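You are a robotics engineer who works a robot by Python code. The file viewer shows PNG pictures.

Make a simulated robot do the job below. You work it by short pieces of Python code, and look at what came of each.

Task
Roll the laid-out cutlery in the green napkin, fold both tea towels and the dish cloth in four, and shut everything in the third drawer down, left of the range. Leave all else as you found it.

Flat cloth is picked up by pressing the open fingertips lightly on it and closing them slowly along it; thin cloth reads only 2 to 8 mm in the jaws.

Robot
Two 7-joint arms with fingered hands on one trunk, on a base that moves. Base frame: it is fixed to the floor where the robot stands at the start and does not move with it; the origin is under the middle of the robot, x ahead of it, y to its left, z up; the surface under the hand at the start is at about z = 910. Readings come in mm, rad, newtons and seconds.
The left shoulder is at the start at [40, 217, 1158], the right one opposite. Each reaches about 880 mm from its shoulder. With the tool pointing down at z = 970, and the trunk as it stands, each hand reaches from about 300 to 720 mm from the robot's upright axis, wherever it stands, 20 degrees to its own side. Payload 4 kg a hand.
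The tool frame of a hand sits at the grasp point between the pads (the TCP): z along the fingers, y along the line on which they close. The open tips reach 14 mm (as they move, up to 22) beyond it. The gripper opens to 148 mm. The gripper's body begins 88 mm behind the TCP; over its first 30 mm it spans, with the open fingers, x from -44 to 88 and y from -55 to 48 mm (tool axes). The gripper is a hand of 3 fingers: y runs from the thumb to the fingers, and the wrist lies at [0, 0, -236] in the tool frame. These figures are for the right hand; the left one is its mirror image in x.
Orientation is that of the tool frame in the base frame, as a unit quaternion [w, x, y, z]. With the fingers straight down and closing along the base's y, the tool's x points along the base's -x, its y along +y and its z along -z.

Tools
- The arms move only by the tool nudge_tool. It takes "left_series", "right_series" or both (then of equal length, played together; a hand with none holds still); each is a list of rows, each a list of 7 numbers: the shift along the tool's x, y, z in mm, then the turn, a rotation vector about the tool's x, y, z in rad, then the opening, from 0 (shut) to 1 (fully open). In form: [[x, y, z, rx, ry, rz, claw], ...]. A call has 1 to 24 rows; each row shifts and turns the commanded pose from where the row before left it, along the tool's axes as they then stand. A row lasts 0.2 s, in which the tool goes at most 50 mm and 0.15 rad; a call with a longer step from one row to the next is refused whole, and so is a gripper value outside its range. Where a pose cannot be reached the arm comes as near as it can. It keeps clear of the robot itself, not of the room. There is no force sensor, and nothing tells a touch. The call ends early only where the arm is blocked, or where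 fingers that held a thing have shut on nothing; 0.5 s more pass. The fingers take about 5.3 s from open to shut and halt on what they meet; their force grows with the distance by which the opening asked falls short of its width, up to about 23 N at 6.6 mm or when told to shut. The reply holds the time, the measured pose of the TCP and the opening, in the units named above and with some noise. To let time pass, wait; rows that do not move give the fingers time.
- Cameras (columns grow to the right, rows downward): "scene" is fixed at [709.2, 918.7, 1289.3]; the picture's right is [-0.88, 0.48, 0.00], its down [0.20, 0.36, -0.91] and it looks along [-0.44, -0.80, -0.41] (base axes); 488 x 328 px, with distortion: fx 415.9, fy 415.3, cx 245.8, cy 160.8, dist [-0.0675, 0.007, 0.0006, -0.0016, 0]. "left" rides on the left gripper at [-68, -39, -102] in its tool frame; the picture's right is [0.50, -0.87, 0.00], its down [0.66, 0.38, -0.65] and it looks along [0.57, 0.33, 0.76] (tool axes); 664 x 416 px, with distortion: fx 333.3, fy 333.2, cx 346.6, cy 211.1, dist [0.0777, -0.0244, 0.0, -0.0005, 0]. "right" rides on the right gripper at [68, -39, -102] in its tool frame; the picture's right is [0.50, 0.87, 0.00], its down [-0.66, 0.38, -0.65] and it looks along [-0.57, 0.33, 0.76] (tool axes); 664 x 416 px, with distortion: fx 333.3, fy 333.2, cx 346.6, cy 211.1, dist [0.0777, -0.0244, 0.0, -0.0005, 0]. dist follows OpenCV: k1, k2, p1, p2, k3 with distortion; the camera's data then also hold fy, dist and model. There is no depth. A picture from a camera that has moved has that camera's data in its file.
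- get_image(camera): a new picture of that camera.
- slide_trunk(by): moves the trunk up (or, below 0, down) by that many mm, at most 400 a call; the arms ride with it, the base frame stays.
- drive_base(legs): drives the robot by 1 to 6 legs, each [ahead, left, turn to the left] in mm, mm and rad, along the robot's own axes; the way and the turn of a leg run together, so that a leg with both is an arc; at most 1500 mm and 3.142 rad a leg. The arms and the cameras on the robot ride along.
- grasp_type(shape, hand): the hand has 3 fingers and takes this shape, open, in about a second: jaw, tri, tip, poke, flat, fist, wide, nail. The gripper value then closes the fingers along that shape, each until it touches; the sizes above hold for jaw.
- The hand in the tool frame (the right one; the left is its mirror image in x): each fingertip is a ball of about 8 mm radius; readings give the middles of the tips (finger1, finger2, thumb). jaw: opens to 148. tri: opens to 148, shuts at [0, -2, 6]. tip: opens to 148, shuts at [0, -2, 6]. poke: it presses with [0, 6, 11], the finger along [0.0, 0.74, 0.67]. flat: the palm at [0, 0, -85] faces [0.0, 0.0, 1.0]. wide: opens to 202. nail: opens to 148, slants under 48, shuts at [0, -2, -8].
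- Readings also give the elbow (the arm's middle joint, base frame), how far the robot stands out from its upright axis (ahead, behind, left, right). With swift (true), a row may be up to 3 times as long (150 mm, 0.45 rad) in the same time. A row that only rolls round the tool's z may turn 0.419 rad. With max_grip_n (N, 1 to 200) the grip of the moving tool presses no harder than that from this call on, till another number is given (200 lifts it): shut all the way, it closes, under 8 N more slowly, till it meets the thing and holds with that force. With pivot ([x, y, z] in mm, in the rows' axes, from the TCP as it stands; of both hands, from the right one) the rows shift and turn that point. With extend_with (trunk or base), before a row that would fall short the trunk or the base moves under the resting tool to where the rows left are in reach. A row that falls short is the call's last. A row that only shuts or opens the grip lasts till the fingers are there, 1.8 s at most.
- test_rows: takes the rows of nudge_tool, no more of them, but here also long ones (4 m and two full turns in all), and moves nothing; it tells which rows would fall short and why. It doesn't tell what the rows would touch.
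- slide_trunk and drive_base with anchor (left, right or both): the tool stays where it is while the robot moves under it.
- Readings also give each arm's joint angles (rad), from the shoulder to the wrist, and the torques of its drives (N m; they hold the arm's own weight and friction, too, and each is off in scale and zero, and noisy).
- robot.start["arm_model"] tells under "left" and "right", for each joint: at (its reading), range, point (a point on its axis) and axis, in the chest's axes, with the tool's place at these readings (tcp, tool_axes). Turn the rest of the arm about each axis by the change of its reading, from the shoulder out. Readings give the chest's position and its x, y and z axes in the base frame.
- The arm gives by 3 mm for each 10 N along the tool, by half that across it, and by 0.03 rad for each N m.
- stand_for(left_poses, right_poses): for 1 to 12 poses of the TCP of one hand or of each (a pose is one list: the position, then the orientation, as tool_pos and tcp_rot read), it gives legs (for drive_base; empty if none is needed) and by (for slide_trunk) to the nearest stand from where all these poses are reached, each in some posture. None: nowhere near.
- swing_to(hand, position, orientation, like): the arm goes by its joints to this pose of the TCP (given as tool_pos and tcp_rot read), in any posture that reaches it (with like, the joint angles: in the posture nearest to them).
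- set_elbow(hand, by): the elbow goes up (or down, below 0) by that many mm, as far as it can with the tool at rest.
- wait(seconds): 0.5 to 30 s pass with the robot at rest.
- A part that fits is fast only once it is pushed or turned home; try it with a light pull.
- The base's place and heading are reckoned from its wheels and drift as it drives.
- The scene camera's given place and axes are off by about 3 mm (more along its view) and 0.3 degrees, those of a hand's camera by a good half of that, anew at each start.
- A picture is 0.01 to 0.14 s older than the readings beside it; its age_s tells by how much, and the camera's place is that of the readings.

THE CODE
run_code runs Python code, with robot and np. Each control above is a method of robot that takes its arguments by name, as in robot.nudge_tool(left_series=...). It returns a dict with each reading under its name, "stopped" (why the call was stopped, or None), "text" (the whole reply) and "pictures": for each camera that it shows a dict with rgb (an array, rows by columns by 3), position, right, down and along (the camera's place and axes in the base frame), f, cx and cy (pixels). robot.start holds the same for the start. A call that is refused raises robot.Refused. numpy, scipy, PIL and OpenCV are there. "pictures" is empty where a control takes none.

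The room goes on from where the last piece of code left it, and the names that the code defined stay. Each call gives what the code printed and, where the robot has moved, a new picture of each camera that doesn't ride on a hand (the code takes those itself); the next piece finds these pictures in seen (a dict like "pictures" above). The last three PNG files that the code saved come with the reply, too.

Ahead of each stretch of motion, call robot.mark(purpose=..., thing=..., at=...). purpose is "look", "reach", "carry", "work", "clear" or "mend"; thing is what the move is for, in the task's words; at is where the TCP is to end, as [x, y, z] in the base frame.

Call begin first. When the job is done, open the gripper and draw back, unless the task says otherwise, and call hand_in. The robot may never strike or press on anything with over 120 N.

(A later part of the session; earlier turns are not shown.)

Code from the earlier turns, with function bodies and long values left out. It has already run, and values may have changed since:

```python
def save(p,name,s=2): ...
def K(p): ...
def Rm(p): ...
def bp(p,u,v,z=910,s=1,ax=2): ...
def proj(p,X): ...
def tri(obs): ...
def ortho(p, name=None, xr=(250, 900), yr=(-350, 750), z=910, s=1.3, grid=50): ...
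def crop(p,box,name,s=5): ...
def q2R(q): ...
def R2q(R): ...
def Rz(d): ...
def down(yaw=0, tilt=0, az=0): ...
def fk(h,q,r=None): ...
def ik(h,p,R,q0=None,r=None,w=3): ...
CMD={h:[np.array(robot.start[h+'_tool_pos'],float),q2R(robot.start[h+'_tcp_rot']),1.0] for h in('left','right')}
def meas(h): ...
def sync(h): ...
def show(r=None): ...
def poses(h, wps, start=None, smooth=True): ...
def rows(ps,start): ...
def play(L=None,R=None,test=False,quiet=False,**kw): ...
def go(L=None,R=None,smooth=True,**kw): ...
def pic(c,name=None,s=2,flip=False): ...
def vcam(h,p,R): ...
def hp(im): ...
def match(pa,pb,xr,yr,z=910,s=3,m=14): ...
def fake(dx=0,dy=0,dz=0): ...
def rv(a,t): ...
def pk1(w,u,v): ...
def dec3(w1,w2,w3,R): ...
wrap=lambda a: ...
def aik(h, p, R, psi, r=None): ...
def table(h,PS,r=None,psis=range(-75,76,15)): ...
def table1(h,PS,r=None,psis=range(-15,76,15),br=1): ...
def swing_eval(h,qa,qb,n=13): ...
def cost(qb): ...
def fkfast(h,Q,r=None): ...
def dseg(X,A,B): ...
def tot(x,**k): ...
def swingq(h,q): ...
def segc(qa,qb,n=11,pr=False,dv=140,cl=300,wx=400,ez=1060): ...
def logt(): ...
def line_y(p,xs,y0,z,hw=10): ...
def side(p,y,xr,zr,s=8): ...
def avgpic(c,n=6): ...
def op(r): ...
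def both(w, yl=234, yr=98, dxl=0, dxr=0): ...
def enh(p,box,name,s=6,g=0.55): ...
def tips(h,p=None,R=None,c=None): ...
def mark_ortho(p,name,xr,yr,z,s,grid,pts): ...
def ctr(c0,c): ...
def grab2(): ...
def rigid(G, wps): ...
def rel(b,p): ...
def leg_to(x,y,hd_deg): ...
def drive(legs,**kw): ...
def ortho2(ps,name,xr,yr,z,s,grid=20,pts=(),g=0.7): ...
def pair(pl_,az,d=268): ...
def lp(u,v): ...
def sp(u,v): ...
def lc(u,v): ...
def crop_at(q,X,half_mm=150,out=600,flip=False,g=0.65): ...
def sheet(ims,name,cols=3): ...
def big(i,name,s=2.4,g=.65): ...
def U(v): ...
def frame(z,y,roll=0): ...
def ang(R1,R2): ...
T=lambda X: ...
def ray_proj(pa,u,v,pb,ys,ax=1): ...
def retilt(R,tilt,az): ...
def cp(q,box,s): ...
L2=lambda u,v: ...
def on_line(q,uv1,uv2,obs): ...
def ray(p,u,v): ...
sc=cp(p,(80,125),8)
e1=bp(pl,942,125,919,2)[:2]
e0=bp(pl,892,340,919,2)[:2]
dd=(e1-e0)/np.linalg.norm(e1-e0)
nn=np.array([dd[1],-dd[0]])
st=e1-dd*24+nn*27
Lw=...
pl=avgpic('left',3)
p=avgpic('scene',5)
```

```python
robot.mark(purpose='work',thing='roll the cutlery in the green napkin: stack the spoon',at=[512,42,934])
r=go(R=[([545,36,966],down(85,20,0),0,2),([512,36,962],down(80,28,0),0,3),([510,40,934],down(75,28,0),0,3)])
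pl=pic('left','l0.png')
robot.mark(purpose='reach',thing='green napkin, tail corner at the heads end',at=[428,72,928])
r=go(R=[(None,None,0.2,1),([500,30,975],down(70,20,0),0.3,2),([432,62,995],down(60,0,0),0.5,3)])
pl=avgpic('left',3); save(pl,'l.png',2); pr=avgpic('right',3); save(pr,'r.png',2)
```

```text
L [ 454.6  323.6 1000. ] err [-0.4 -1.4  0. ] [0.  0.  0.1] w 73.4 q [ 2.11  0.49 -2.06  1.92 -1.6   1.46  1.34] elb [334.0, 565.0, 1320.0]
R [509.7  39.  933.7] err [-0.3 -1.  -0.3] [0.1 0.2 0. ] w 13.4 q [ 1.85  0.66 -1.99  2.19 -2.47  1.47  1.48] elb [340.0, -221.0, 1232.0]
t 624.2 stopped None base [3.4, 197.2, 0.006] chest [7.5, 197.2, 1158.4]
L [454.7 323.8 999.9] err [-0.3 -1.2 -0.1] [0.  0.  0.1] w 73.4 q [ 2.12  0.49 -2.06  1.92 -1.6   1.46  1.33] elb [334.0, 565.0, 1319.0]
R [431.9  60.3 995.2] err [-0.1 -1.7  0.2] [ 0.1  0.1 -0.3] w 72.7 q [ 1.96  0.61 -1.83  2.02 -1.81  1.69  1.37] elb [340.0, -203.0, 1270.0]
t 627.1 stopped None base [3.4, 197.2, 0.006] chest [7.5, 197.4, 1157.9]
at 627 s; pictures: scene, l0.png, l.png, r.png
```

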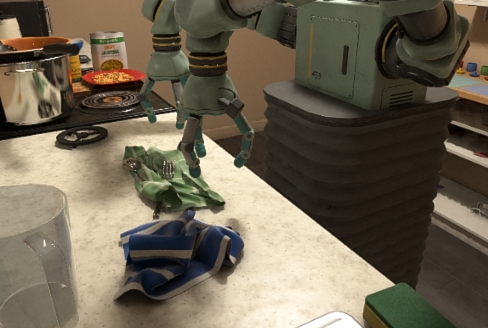

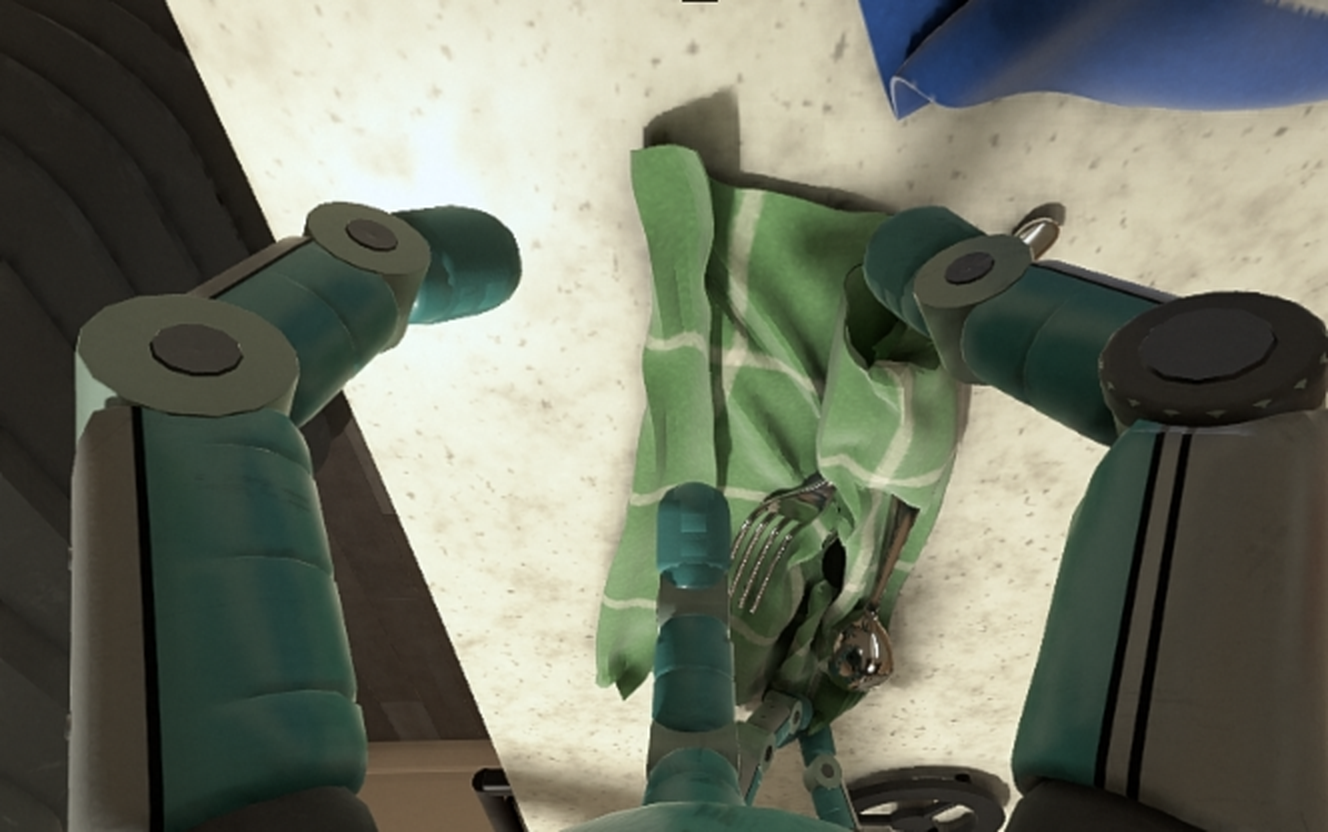

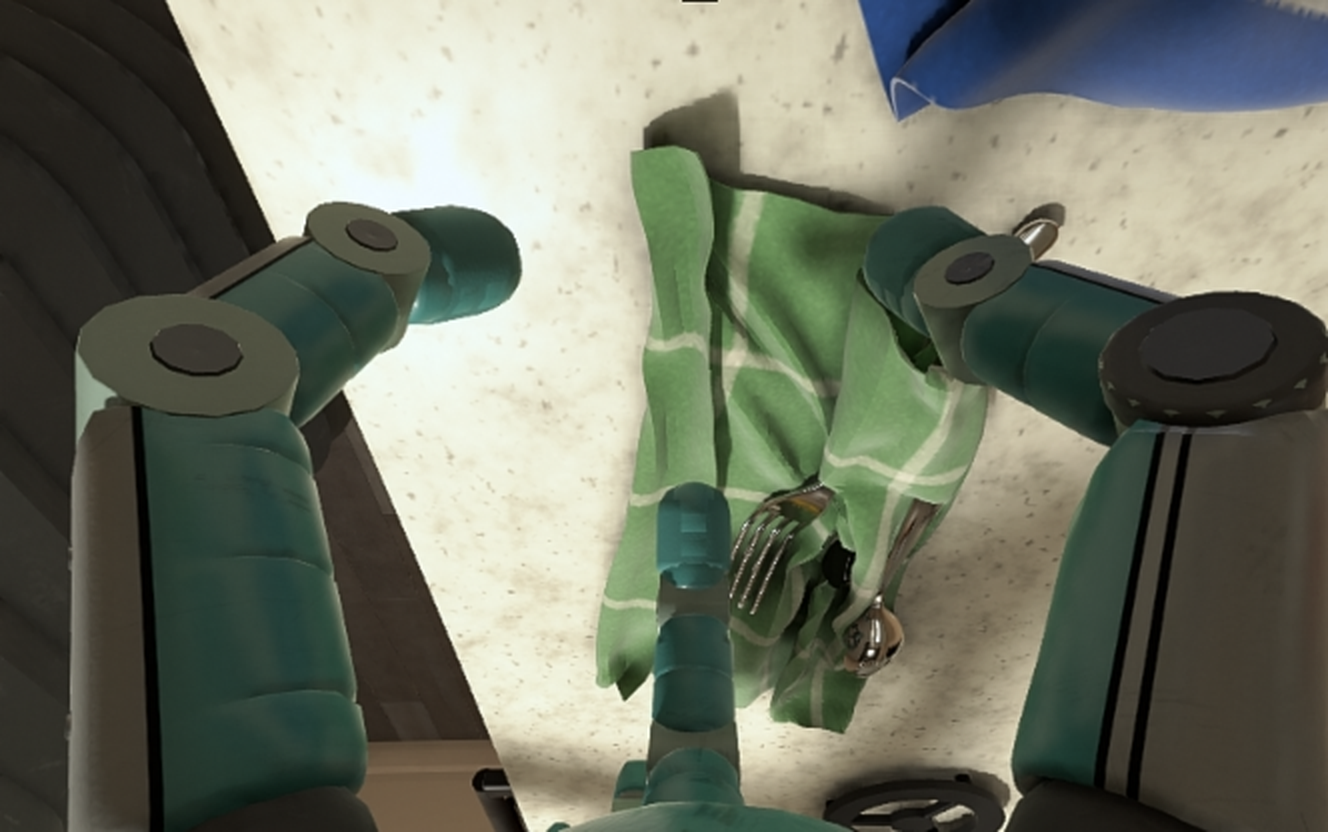

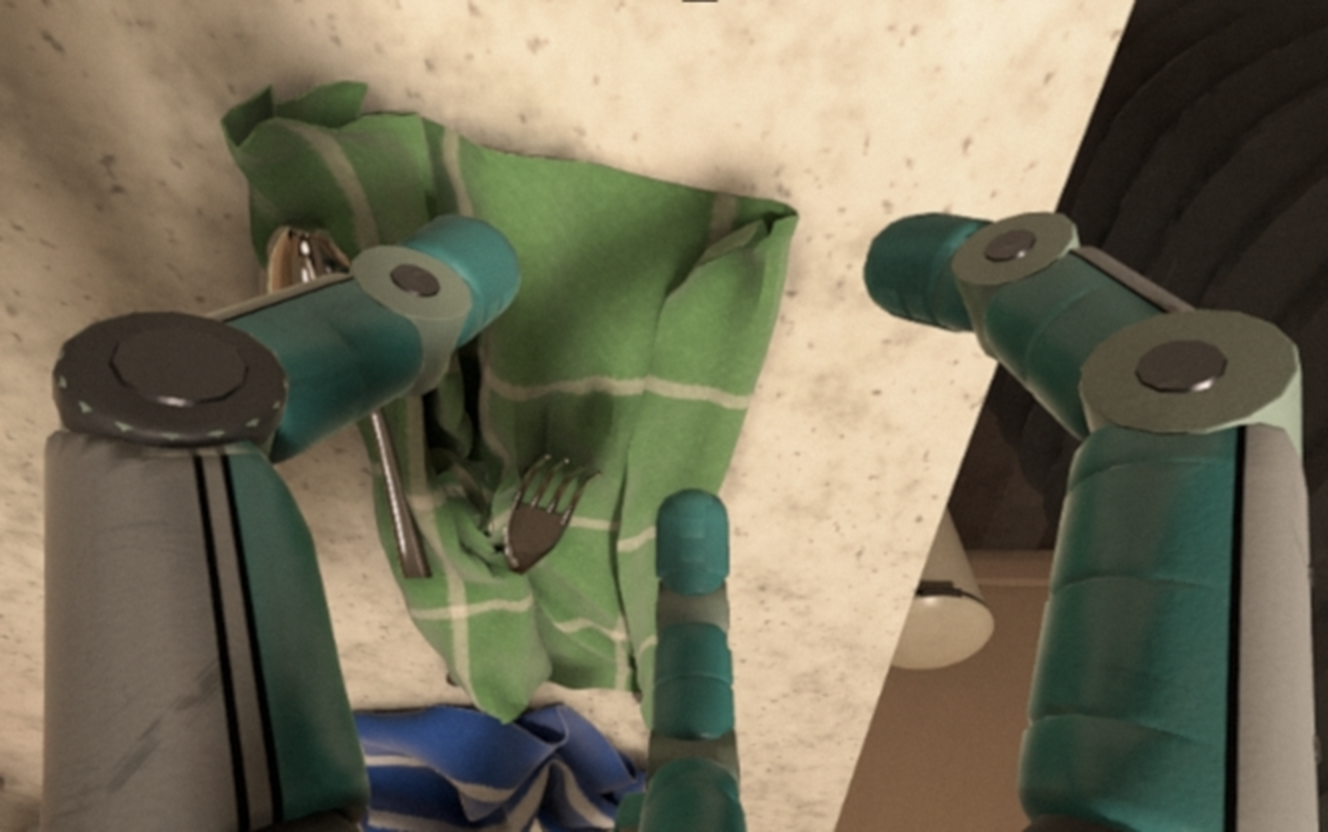

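```python
ortho2([pr],'o.png',(380,600),(20,360),922,3.8,grid=20)
enh(pr,(310,85,410,165),'b.png',10,0.55); enh(pl,(295,55,395,185),'a.png',7,0.6)
p=avgpic('scene',5)
print('tail R corner',tri([(pl,625,698,2),(pr,765,222,2)]),'fold',tri([(pl,600,680,2),(pr,796,212,2)]))
print('tail L',tri([(pl,632,150,2),(p,225.5,203,1)]))
```

```text
tail R corner (array([416.06,  58.45, 927.77]), [3.5, 3.5]) fold (array([404.3 ,  60.04, 918.44]), [1.1, 1.1])
tail L (array([435.19, 341.34, 917.63]), [3.8, 3.8])
at 627 s; pictures: o.png, b.png, a.png
```

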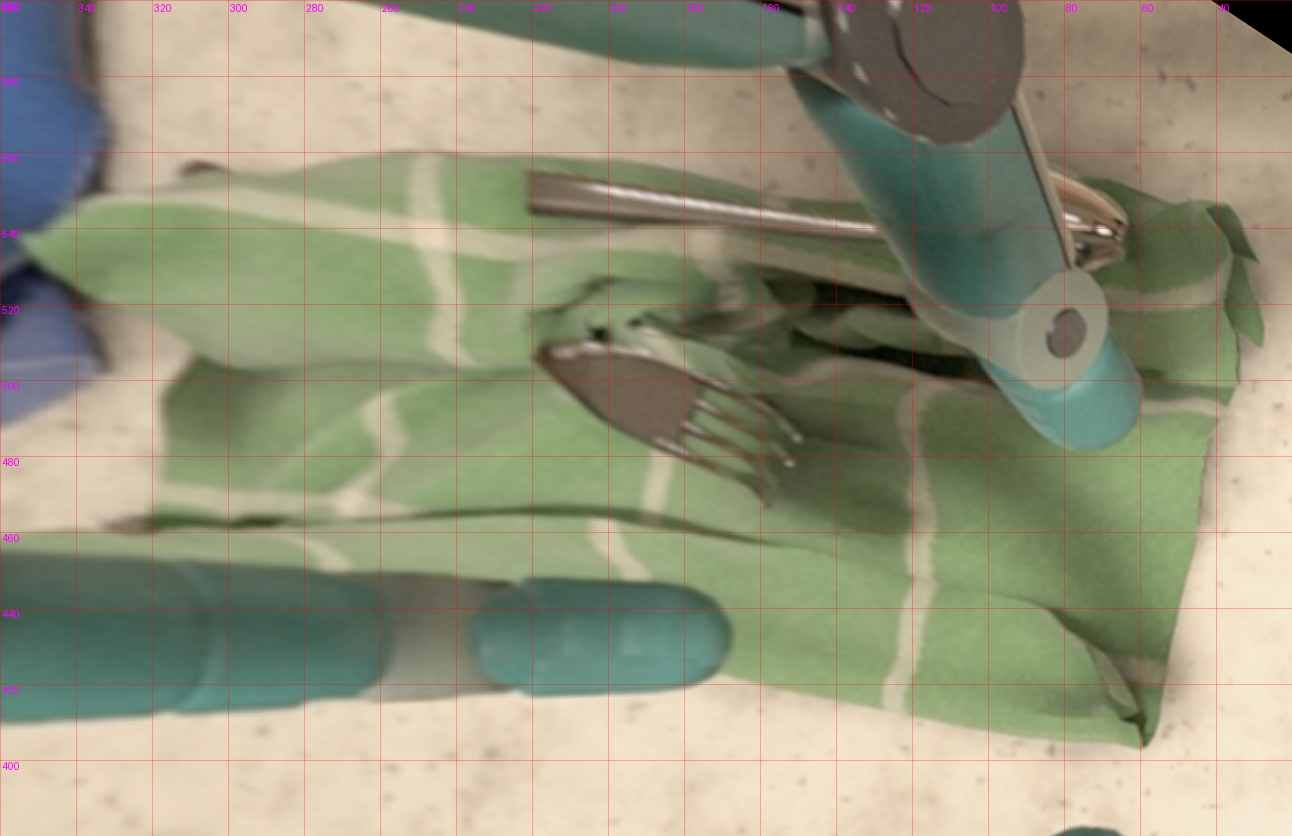

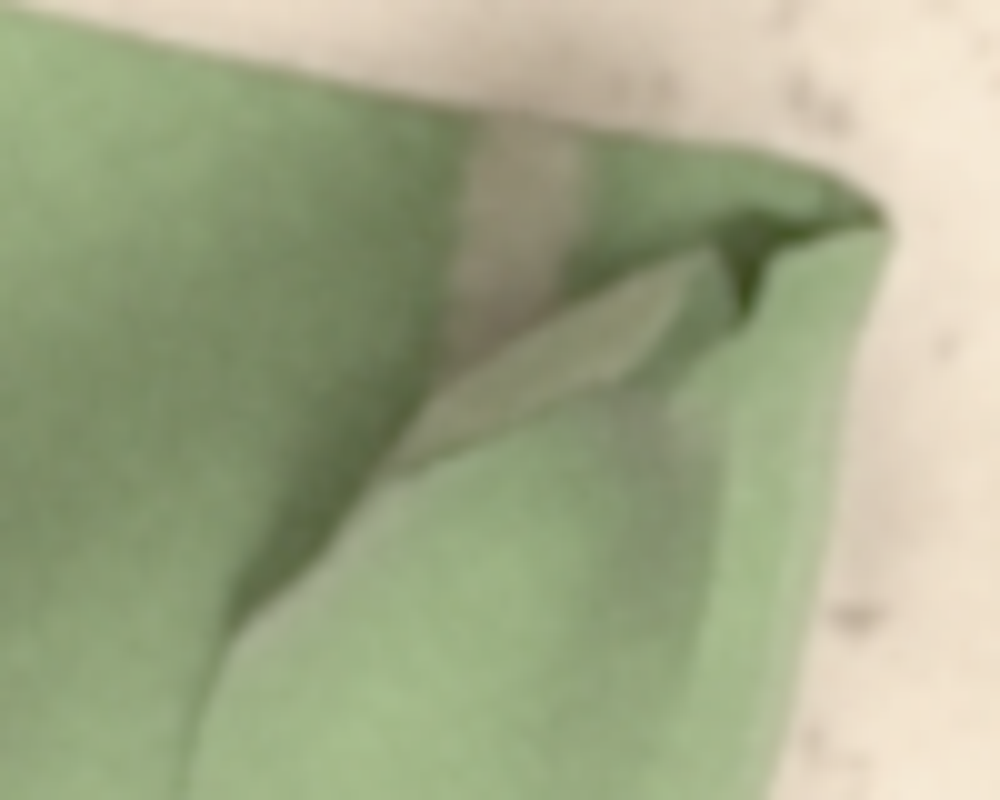

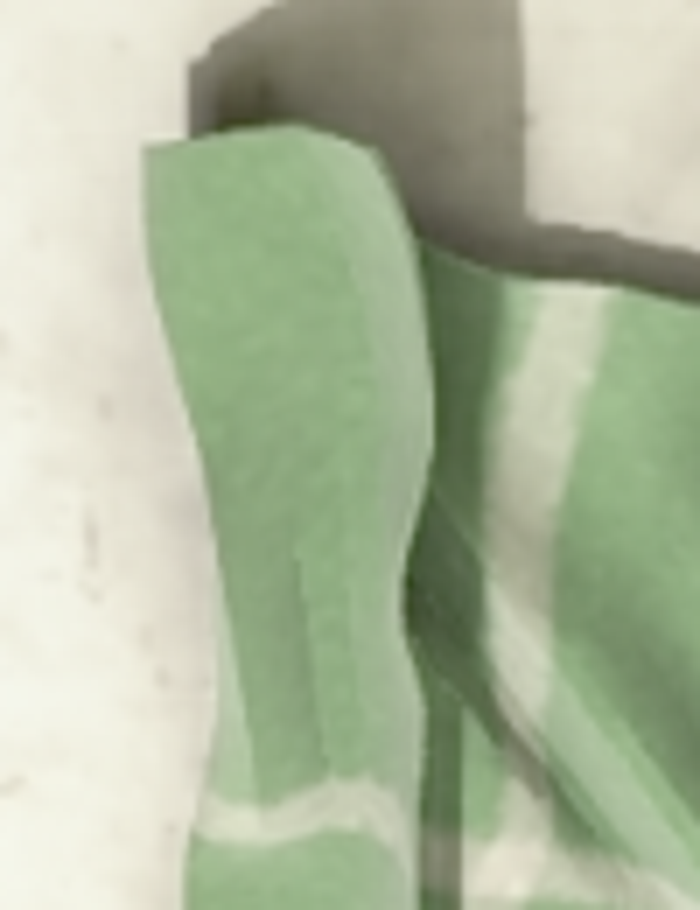

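```python
r=go(L=[([446,330,950],down(120,0,0),0.25,6),([446,330,930.5],None,0.23,3),(None,None,0.06,4),(None,None,0,1)],
     R=[([424,71,950],down(60,0,0),0.25,6),([424,71,930.5],None,0.23,3),(None,None,0.06,4),(None,None,0,1)],max_grip_n=14)
robot.mark(purpose='work',thing='roll the cutlery in the green napkin: wrap the tail over',at=[590,48,930])
r=go(L=[([436,333,975],None,0,2),([462,332,1022],None,0,2),([505,330,1045],None,0,2)],
     R=[([412,62,975],None,0,2),([440,56,1022],None,0,2),([487,52,1045],None,0,2)])
pl=pic('left','l.png'); pr=pic('right','r.png'); p=avgpic('scene',5); enh(p,(80,95,250,225),'s.png',7,0.7)
```

```text
L [446.1 329.1 930.2] err [ 0.1 -0.9 -0.3] [0.  0.  0.1] w 14.6 q [ 1.99  0.51 -2.11  1.99 -1.73  1.34  1.48] elb [351.0, 570.0, 1279.0]
R [424.   70.  930.3] err [ 0.  -1.  -0.2] [ 0.1  0.2 -0.3] w 14.9 q [ 1.83  0.58 -1.88  2.07 -1.92  1.58  1.51] elb [356.0, -195.0, 1233.0]
t 631.8 stopped None base [3.4, 197.2, 0.006] chest [7.6, 197.4, 1157.2]
L [ 505.4  329.7 1044. ] err [ 0.4 -0.3 -1. ] [0.  0.  0.1] w 14.6 q [ 2.15  0.45 -2.07  1.67 -1.53  1.58  1.07] elb [333.0, 549.0, 1335.0]
R [ 487.4   49.9 1044.8] err [ 0.4 -2.1 -0.2] [ 0.1  0.2 -0.3] w 10.8 q [ 2.04  0.56 -1.85  1.76 -1.75  1.78  1.1 ] elb [337.0, -189.0, 1298.0]
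t 634.5 stopped None base [3.4, 197.2, 0.006] chest [7.9, 197.2, 1158.2]
at 638 s; pictures: scene, l.png, r.png, s.png
```

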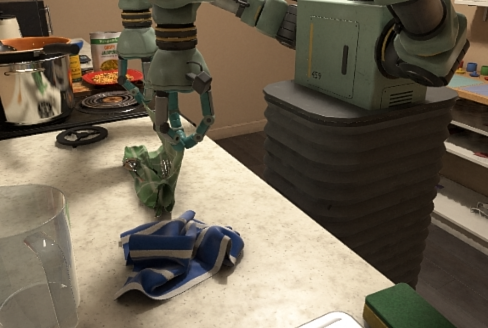

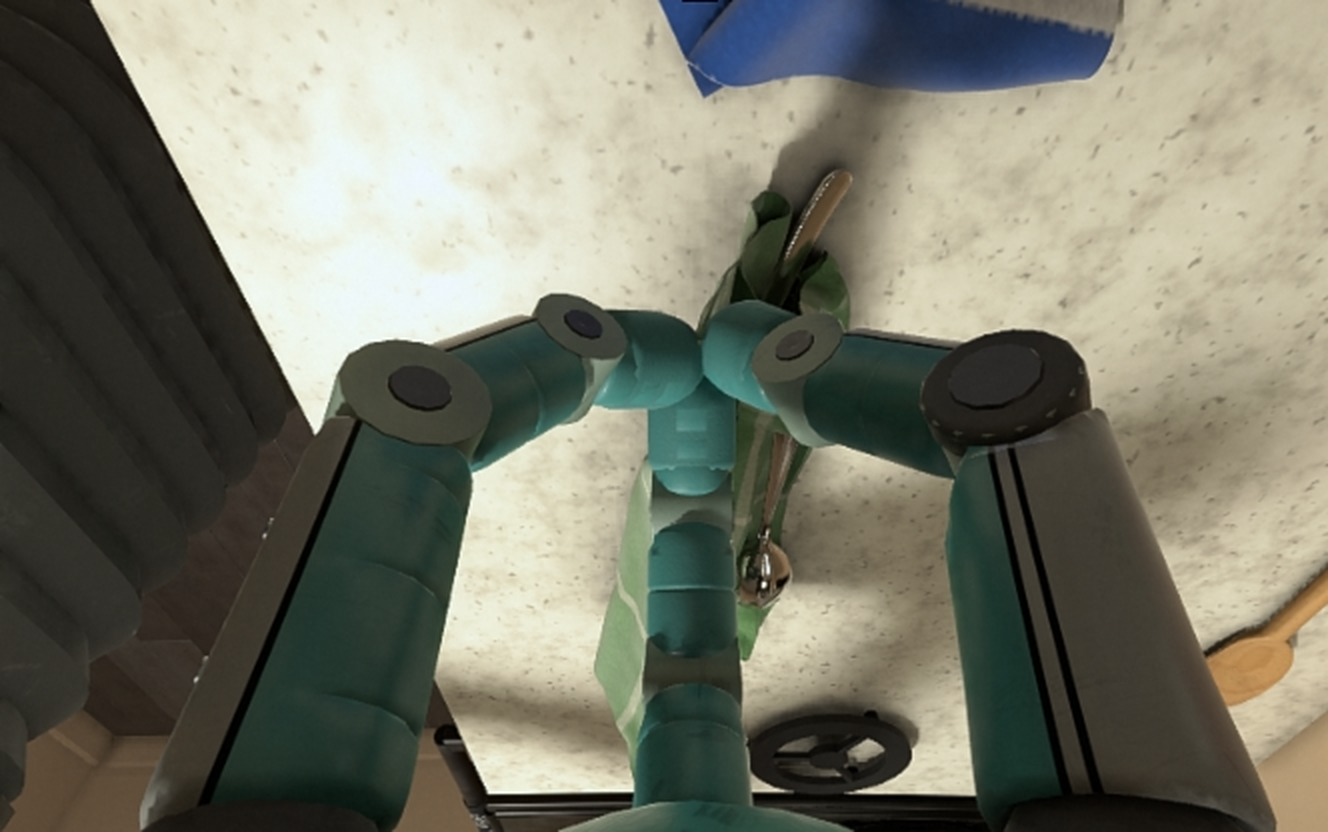

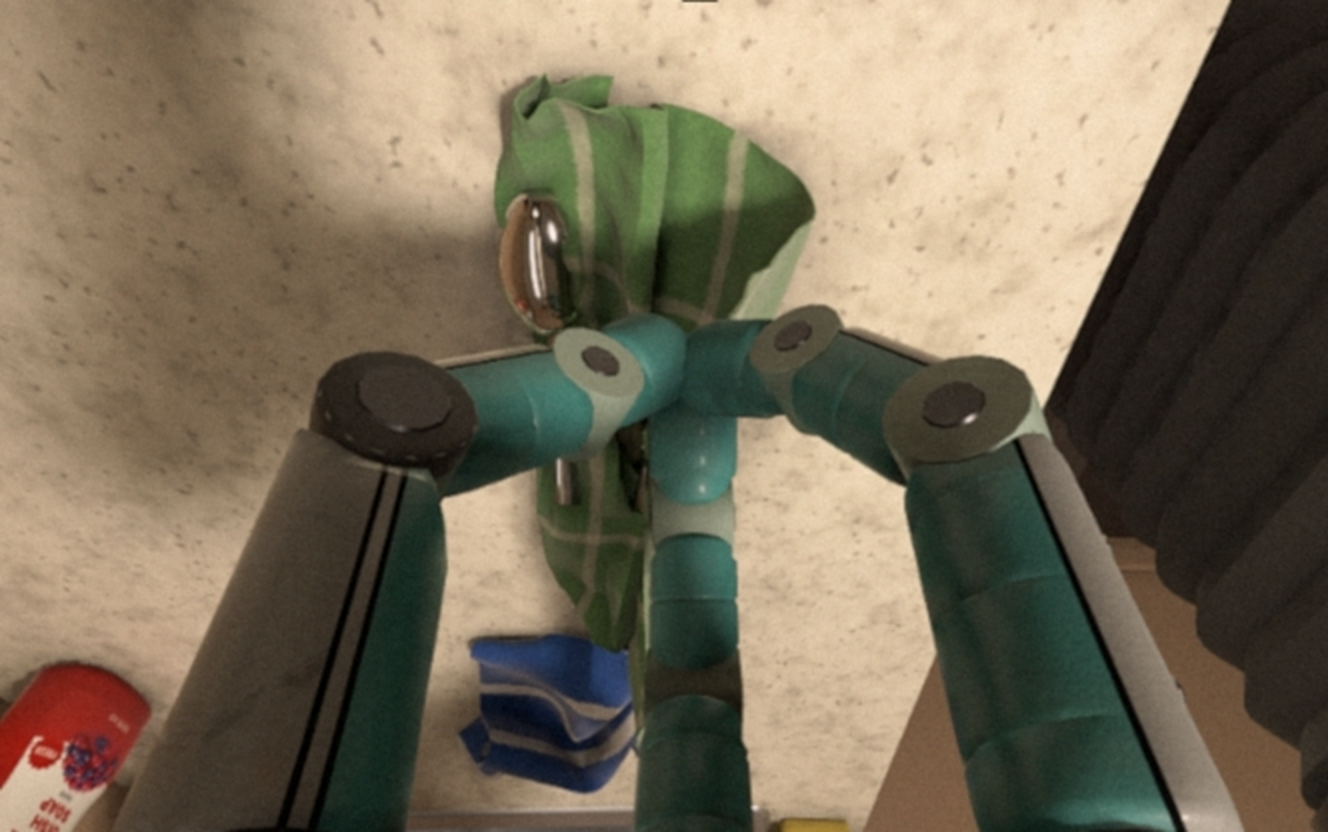

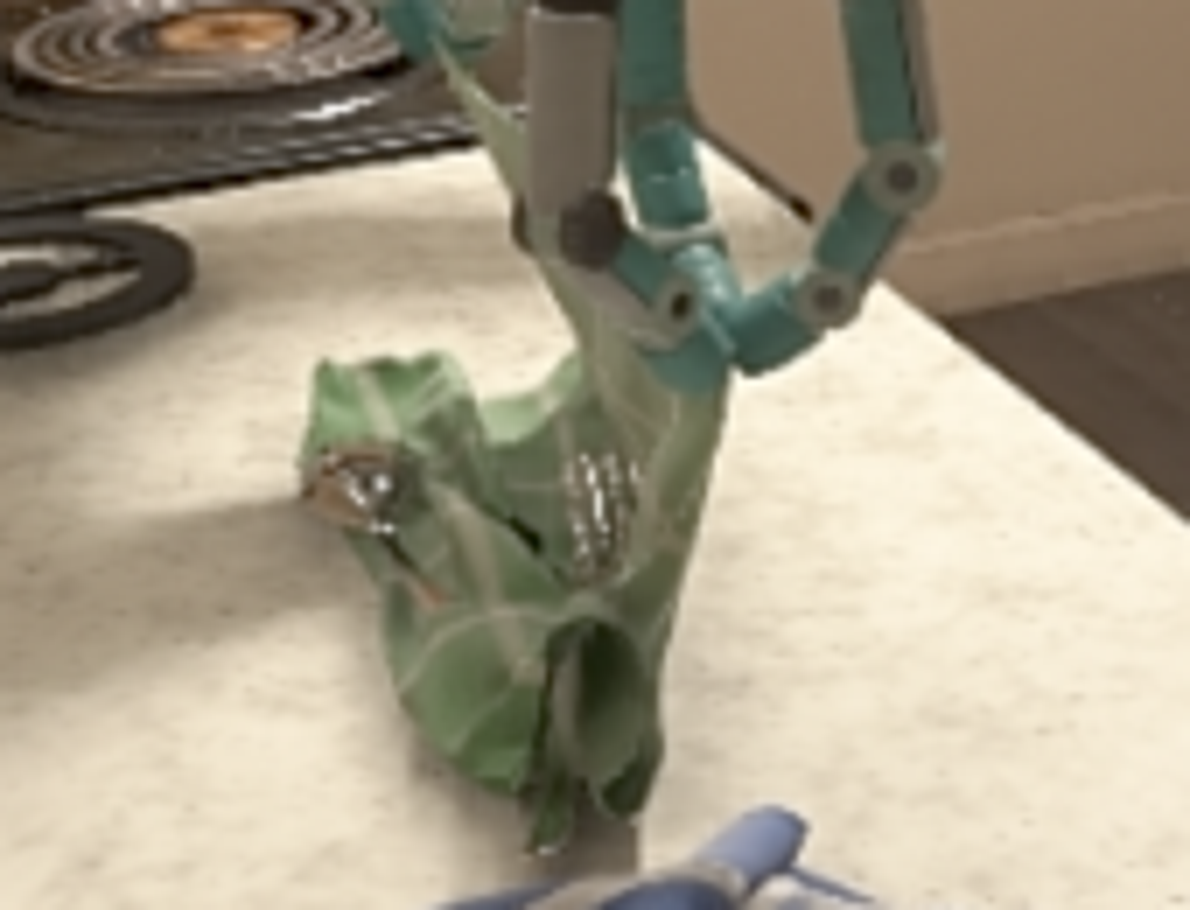

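```python
r=go(L=[([548,328,1045],None,0,2),([592,326,1018],None,0,3)],
     R=[([540,50,1052],None,0,2),([594,48,1022],None,0,3)])
pl=pic('left','l.png'); pr=pic('right','r.png'); p=avgpic('scene',5); enh(p,(60,105,230,235),'s.png',7,0.7)
```

```text
L [ 592.   325.8 1017.9] err [ 0.  -0.2 -0.1] [ 0.  0. -0.] w 14.4 q [ 2.02  0.3  -2.11  1.25 -1.52  1.63  0.81] elb [370.0, 499.0, 1299.0]
R [ 594.1   46.4 1021.2] err [ 0.1 -1.6 -0.8] [ 0.1  0.2 -0.1] w 10.8 q [ 1.94  0.39 -1.93  1.25 -1.74  1.79  0.76] elb [373.0, -131.0, 1273.0]
t 643.4 stopped None base [3.4, 197.2, 0.006] chest [8.5, 197.3, 1158.2]
at 647 s; pictures: scene, l.png, r.png, s.png
```

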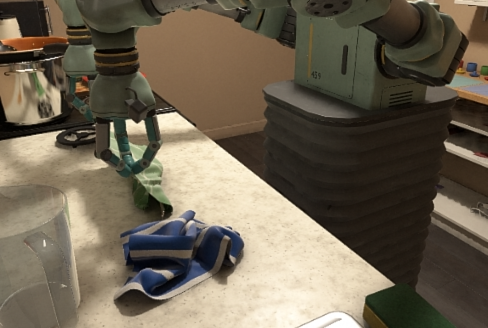

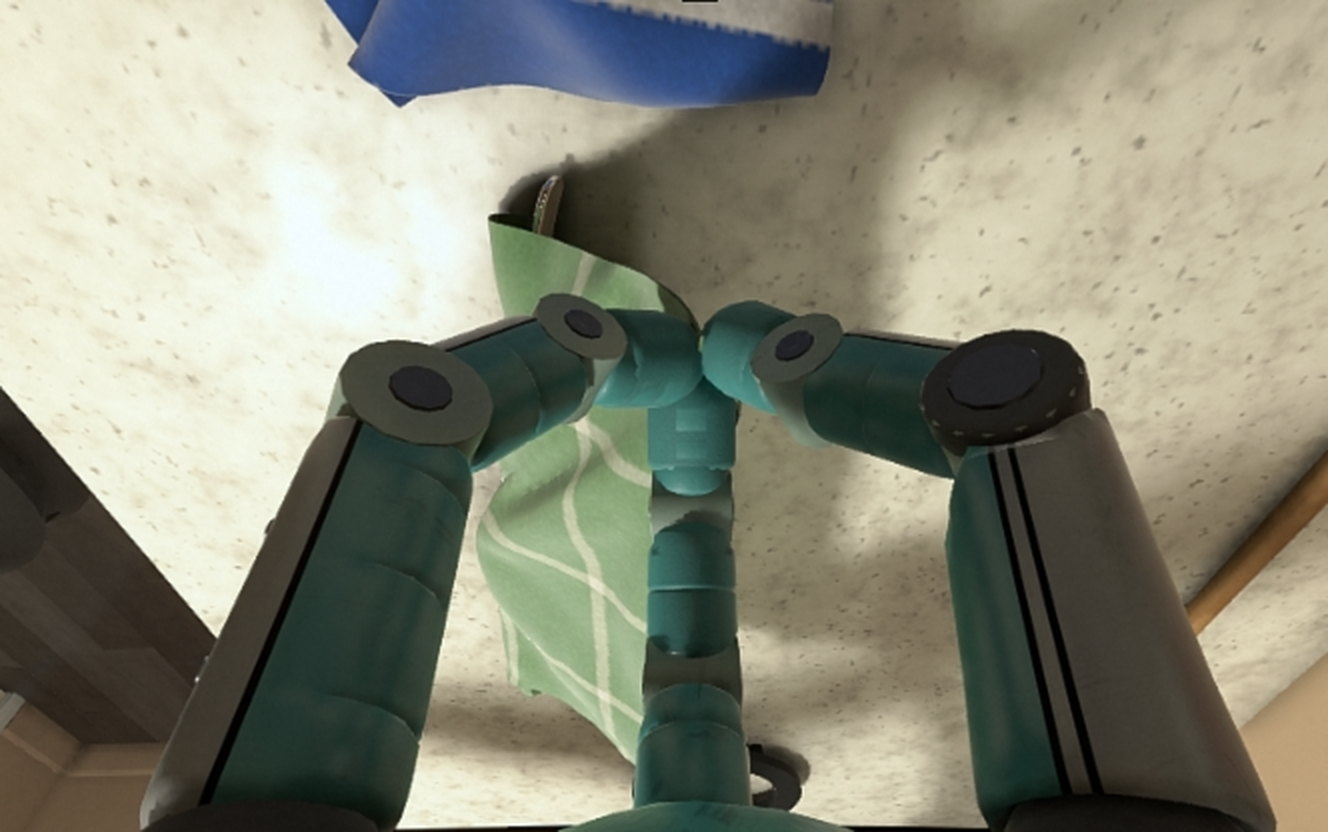

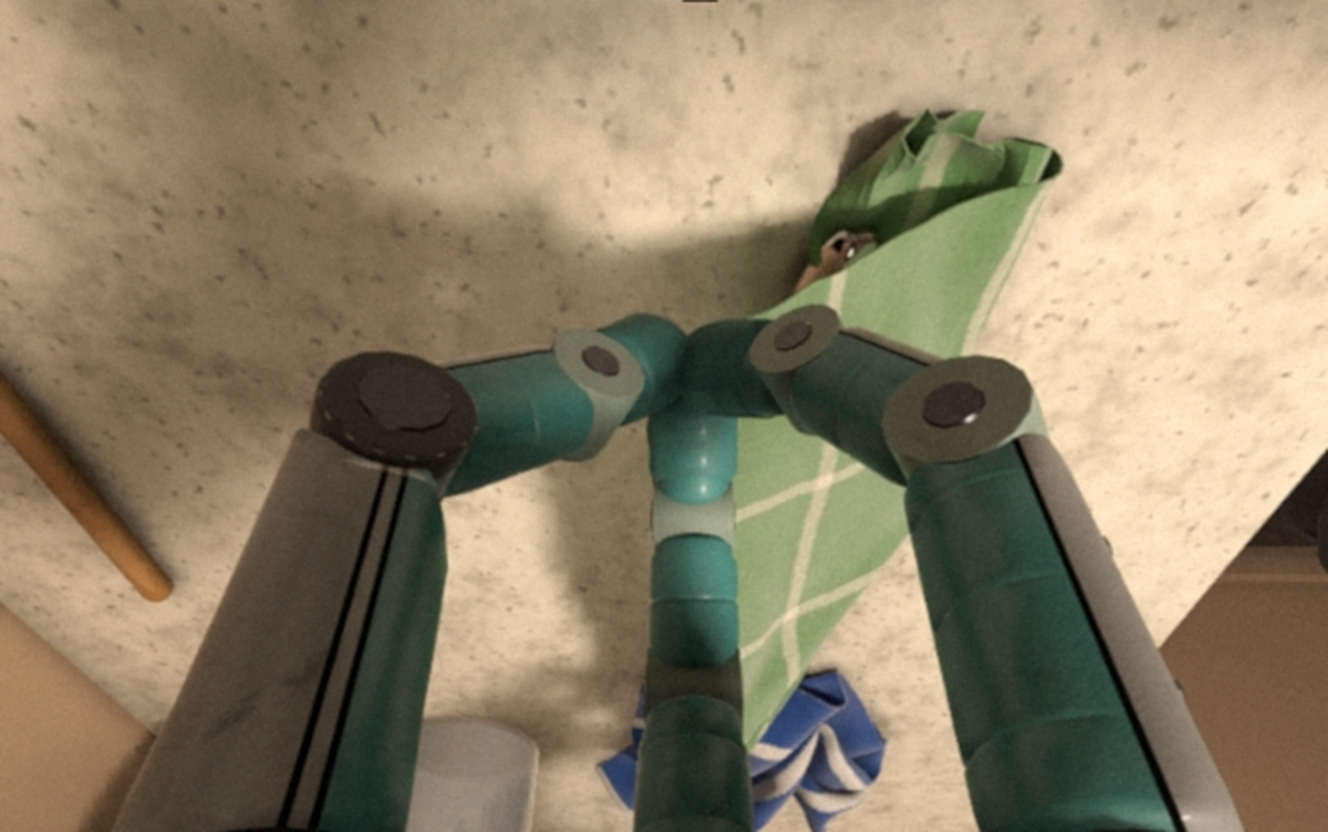

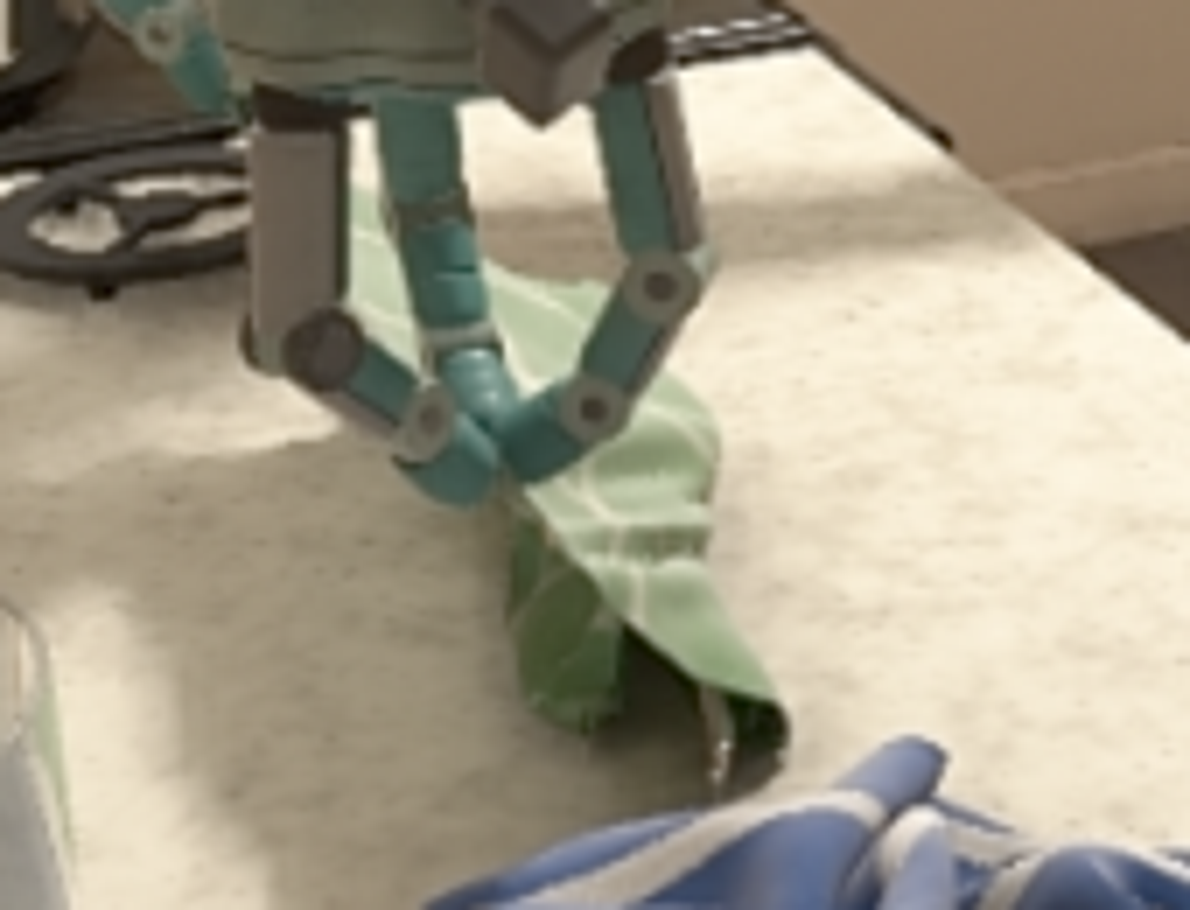

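```python
print([bp(pl,*uv,z,2).round(0) for uv,z in [((478,540),935),((490,218),930),((556,178),918),((512,680),925)]])
r=go(L=[([640,322,992],down(120,8,0),0,3),([680,320,972],down(120,15,0),0,3)],
     R=[([642,48,995],down(60,8,0),0,3),([682,46,975],down(60,15,0),0,3)])
pl=pic('left','l.png'); pr=pic('right','r.png'); p=avgpic('scene',4); enh(p,(50,115,220,245),'s.png',7,0.7)
```

```text
[array([500., 177., 935.]), array([532., 319., 930.]), array([551., 327., 918.]), array([490.,  41., 925.])]
L [680.  320.4 971.3] err [ 0.   0.4 -0.7] [ 0.  -0.1  0.1] w 14.4 q [ 1.88  0.25 -2.09  1.11 -1.67  1.34  0.94] elb [389.0, 481.0, 1255.0]
R [682.3  44.6 974.5] err [ 0.3 -1.4 -0.5] [ 0.2 -0.  -0.1] w 10.6 q [ 1.8   0.36 -1.89  1.13 -1.89  1.49  0.86] elb [388.0, -118.0, 1231.0]
t 653.4 stopped None base [3.4, 197.2, 0.006] chest [8.8, 197.3, 1158.2]
at 656 s; pictures: scene, l.png, r.png, s.png
```

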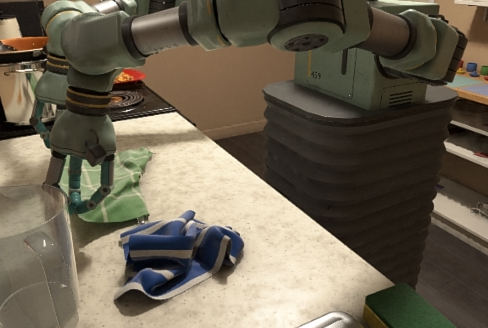

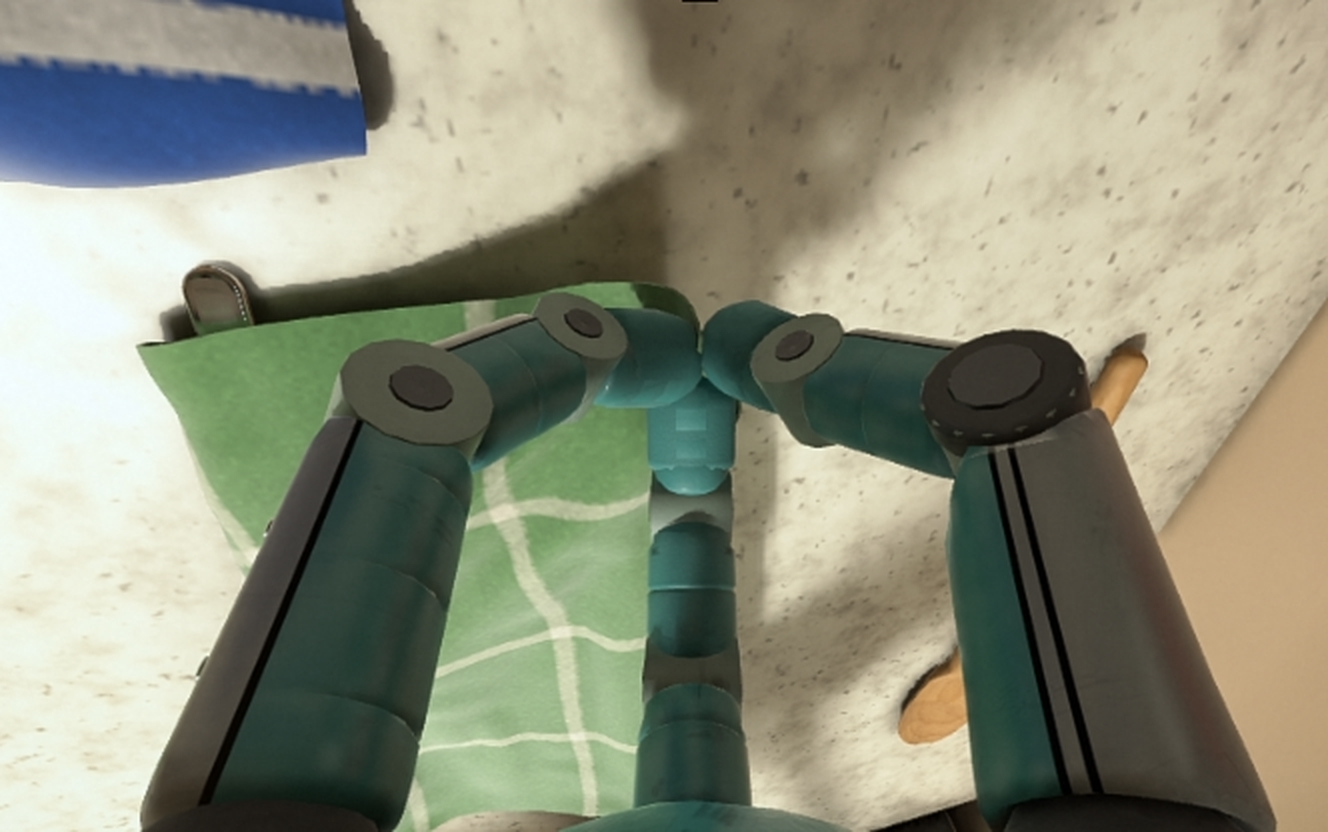

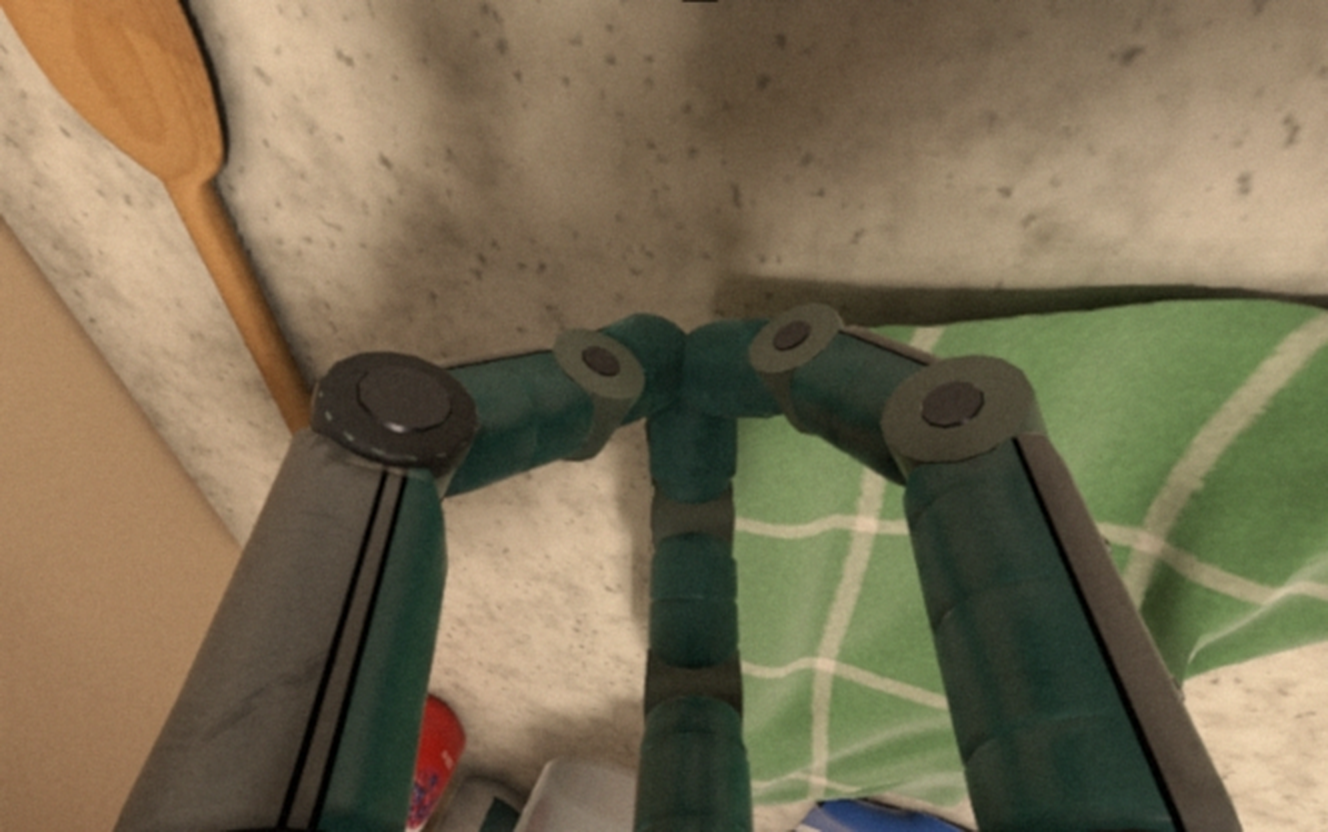

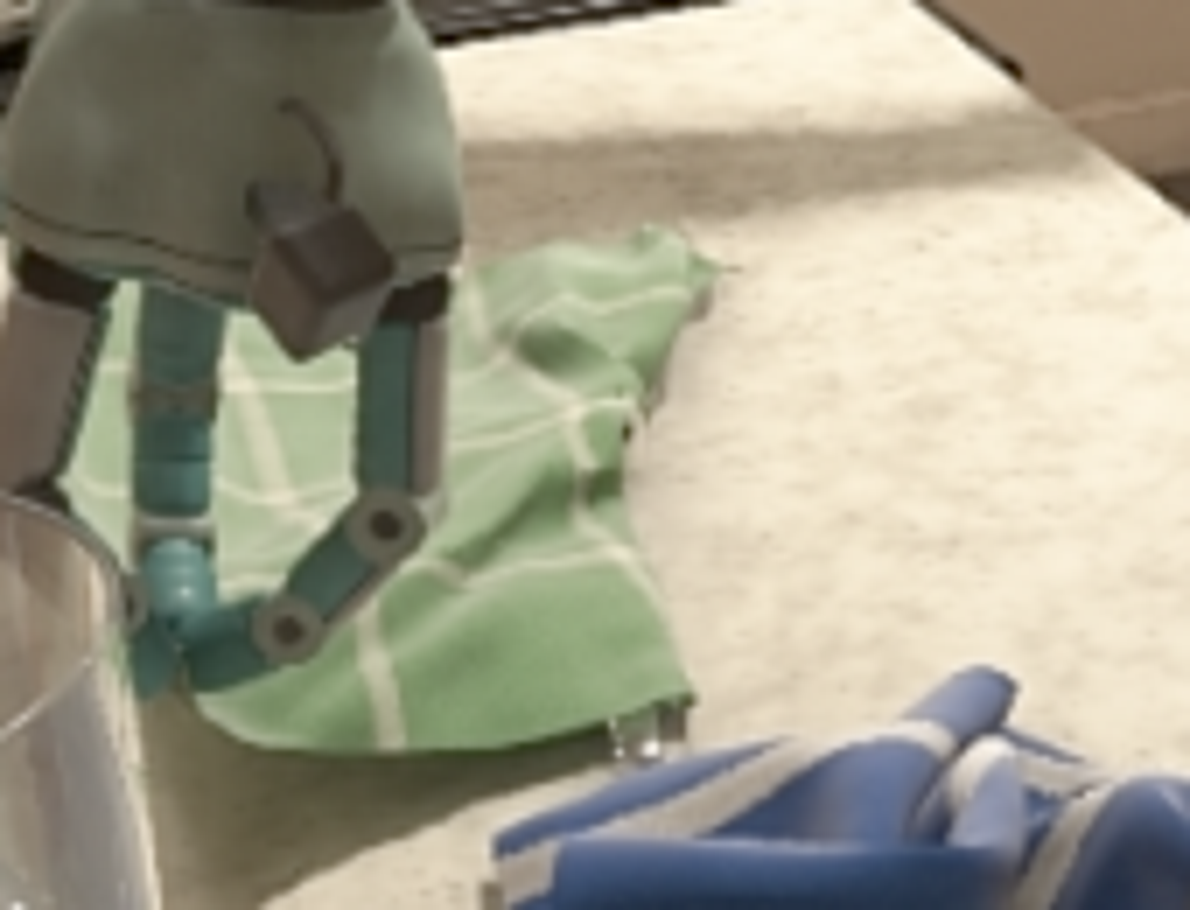

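```python
r=go(L=[([690,320,932],down(120,15,0),0,3),(None,None,0.2,1)],
     R=[([690,46,932],down(60,15,0),0,3),(None,None,0.2,1)])
robot.mark(purpose='reach',thing='rolled napkin, both ends',at=[575,305,990])
r=go(L=[([688,322,965],None,0.25,1),([580,310,1000],down(150,0,0),0.55,5)],
     R=[([688,44,965],None,0.25,1),([545,45,1000],down(30,0,0),0.55,5)])
pl=avgpic('left',3); save(pl,'l.png',2); pr=avgpic('right',3); save(pr,'r.png',2); p=avgpic('scene',4); enh(p,(40,125,210,245),'s.png',7,0.7)
```

```text
L [690.2 319.5 931.8] err [ 0.2 -0.5 -0.2] [ 0.1 -0.   0.1] w 29.5 q [ 1.8   0.23 -2.1   1.05 -1.68  1.29  0.93] elb [397.0, 472.0, 1227.0]
R [689.5  45.2 931.4] err [-0.5 -0.8 -0.6] [ 0.2 -0.  -0.2] w 28.8 q [ 1.72  0.34 -1.89  1.09 -1.91  1.42  0.88] elb [395.0, -113.0, 1203.0]
t 658.1 stopped None base [3.4, 197.2, 0.006] chest [9.0, 197.2, 1158.2]
L [580.1 309.7 999.5] err [ 0.1 -0.3 -0.5] [ 0.1 -0.1  0.1] w 80.4 q [ 2.    0.29 -2.1   1.32 -1.53  1.57  1.44] elb [372.0, 497.0, 1294.0]
R [545.9  43.7 999.2] err [ 0.9 -1.3 -0.8] [ 0.1  0.  -0.1] w 79.9 q [ 1.91  0.51 -1.86  1.54 -1.81  1.75  1.49] elb [361.0, -171.0, 1261.0]
t 660.1 stopped None base [3.4, 197.2, 0.006] chest [8.9, 197.2, 1157.5]
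at 660 s; pictures: scene, l.png, r.png, s.png
```

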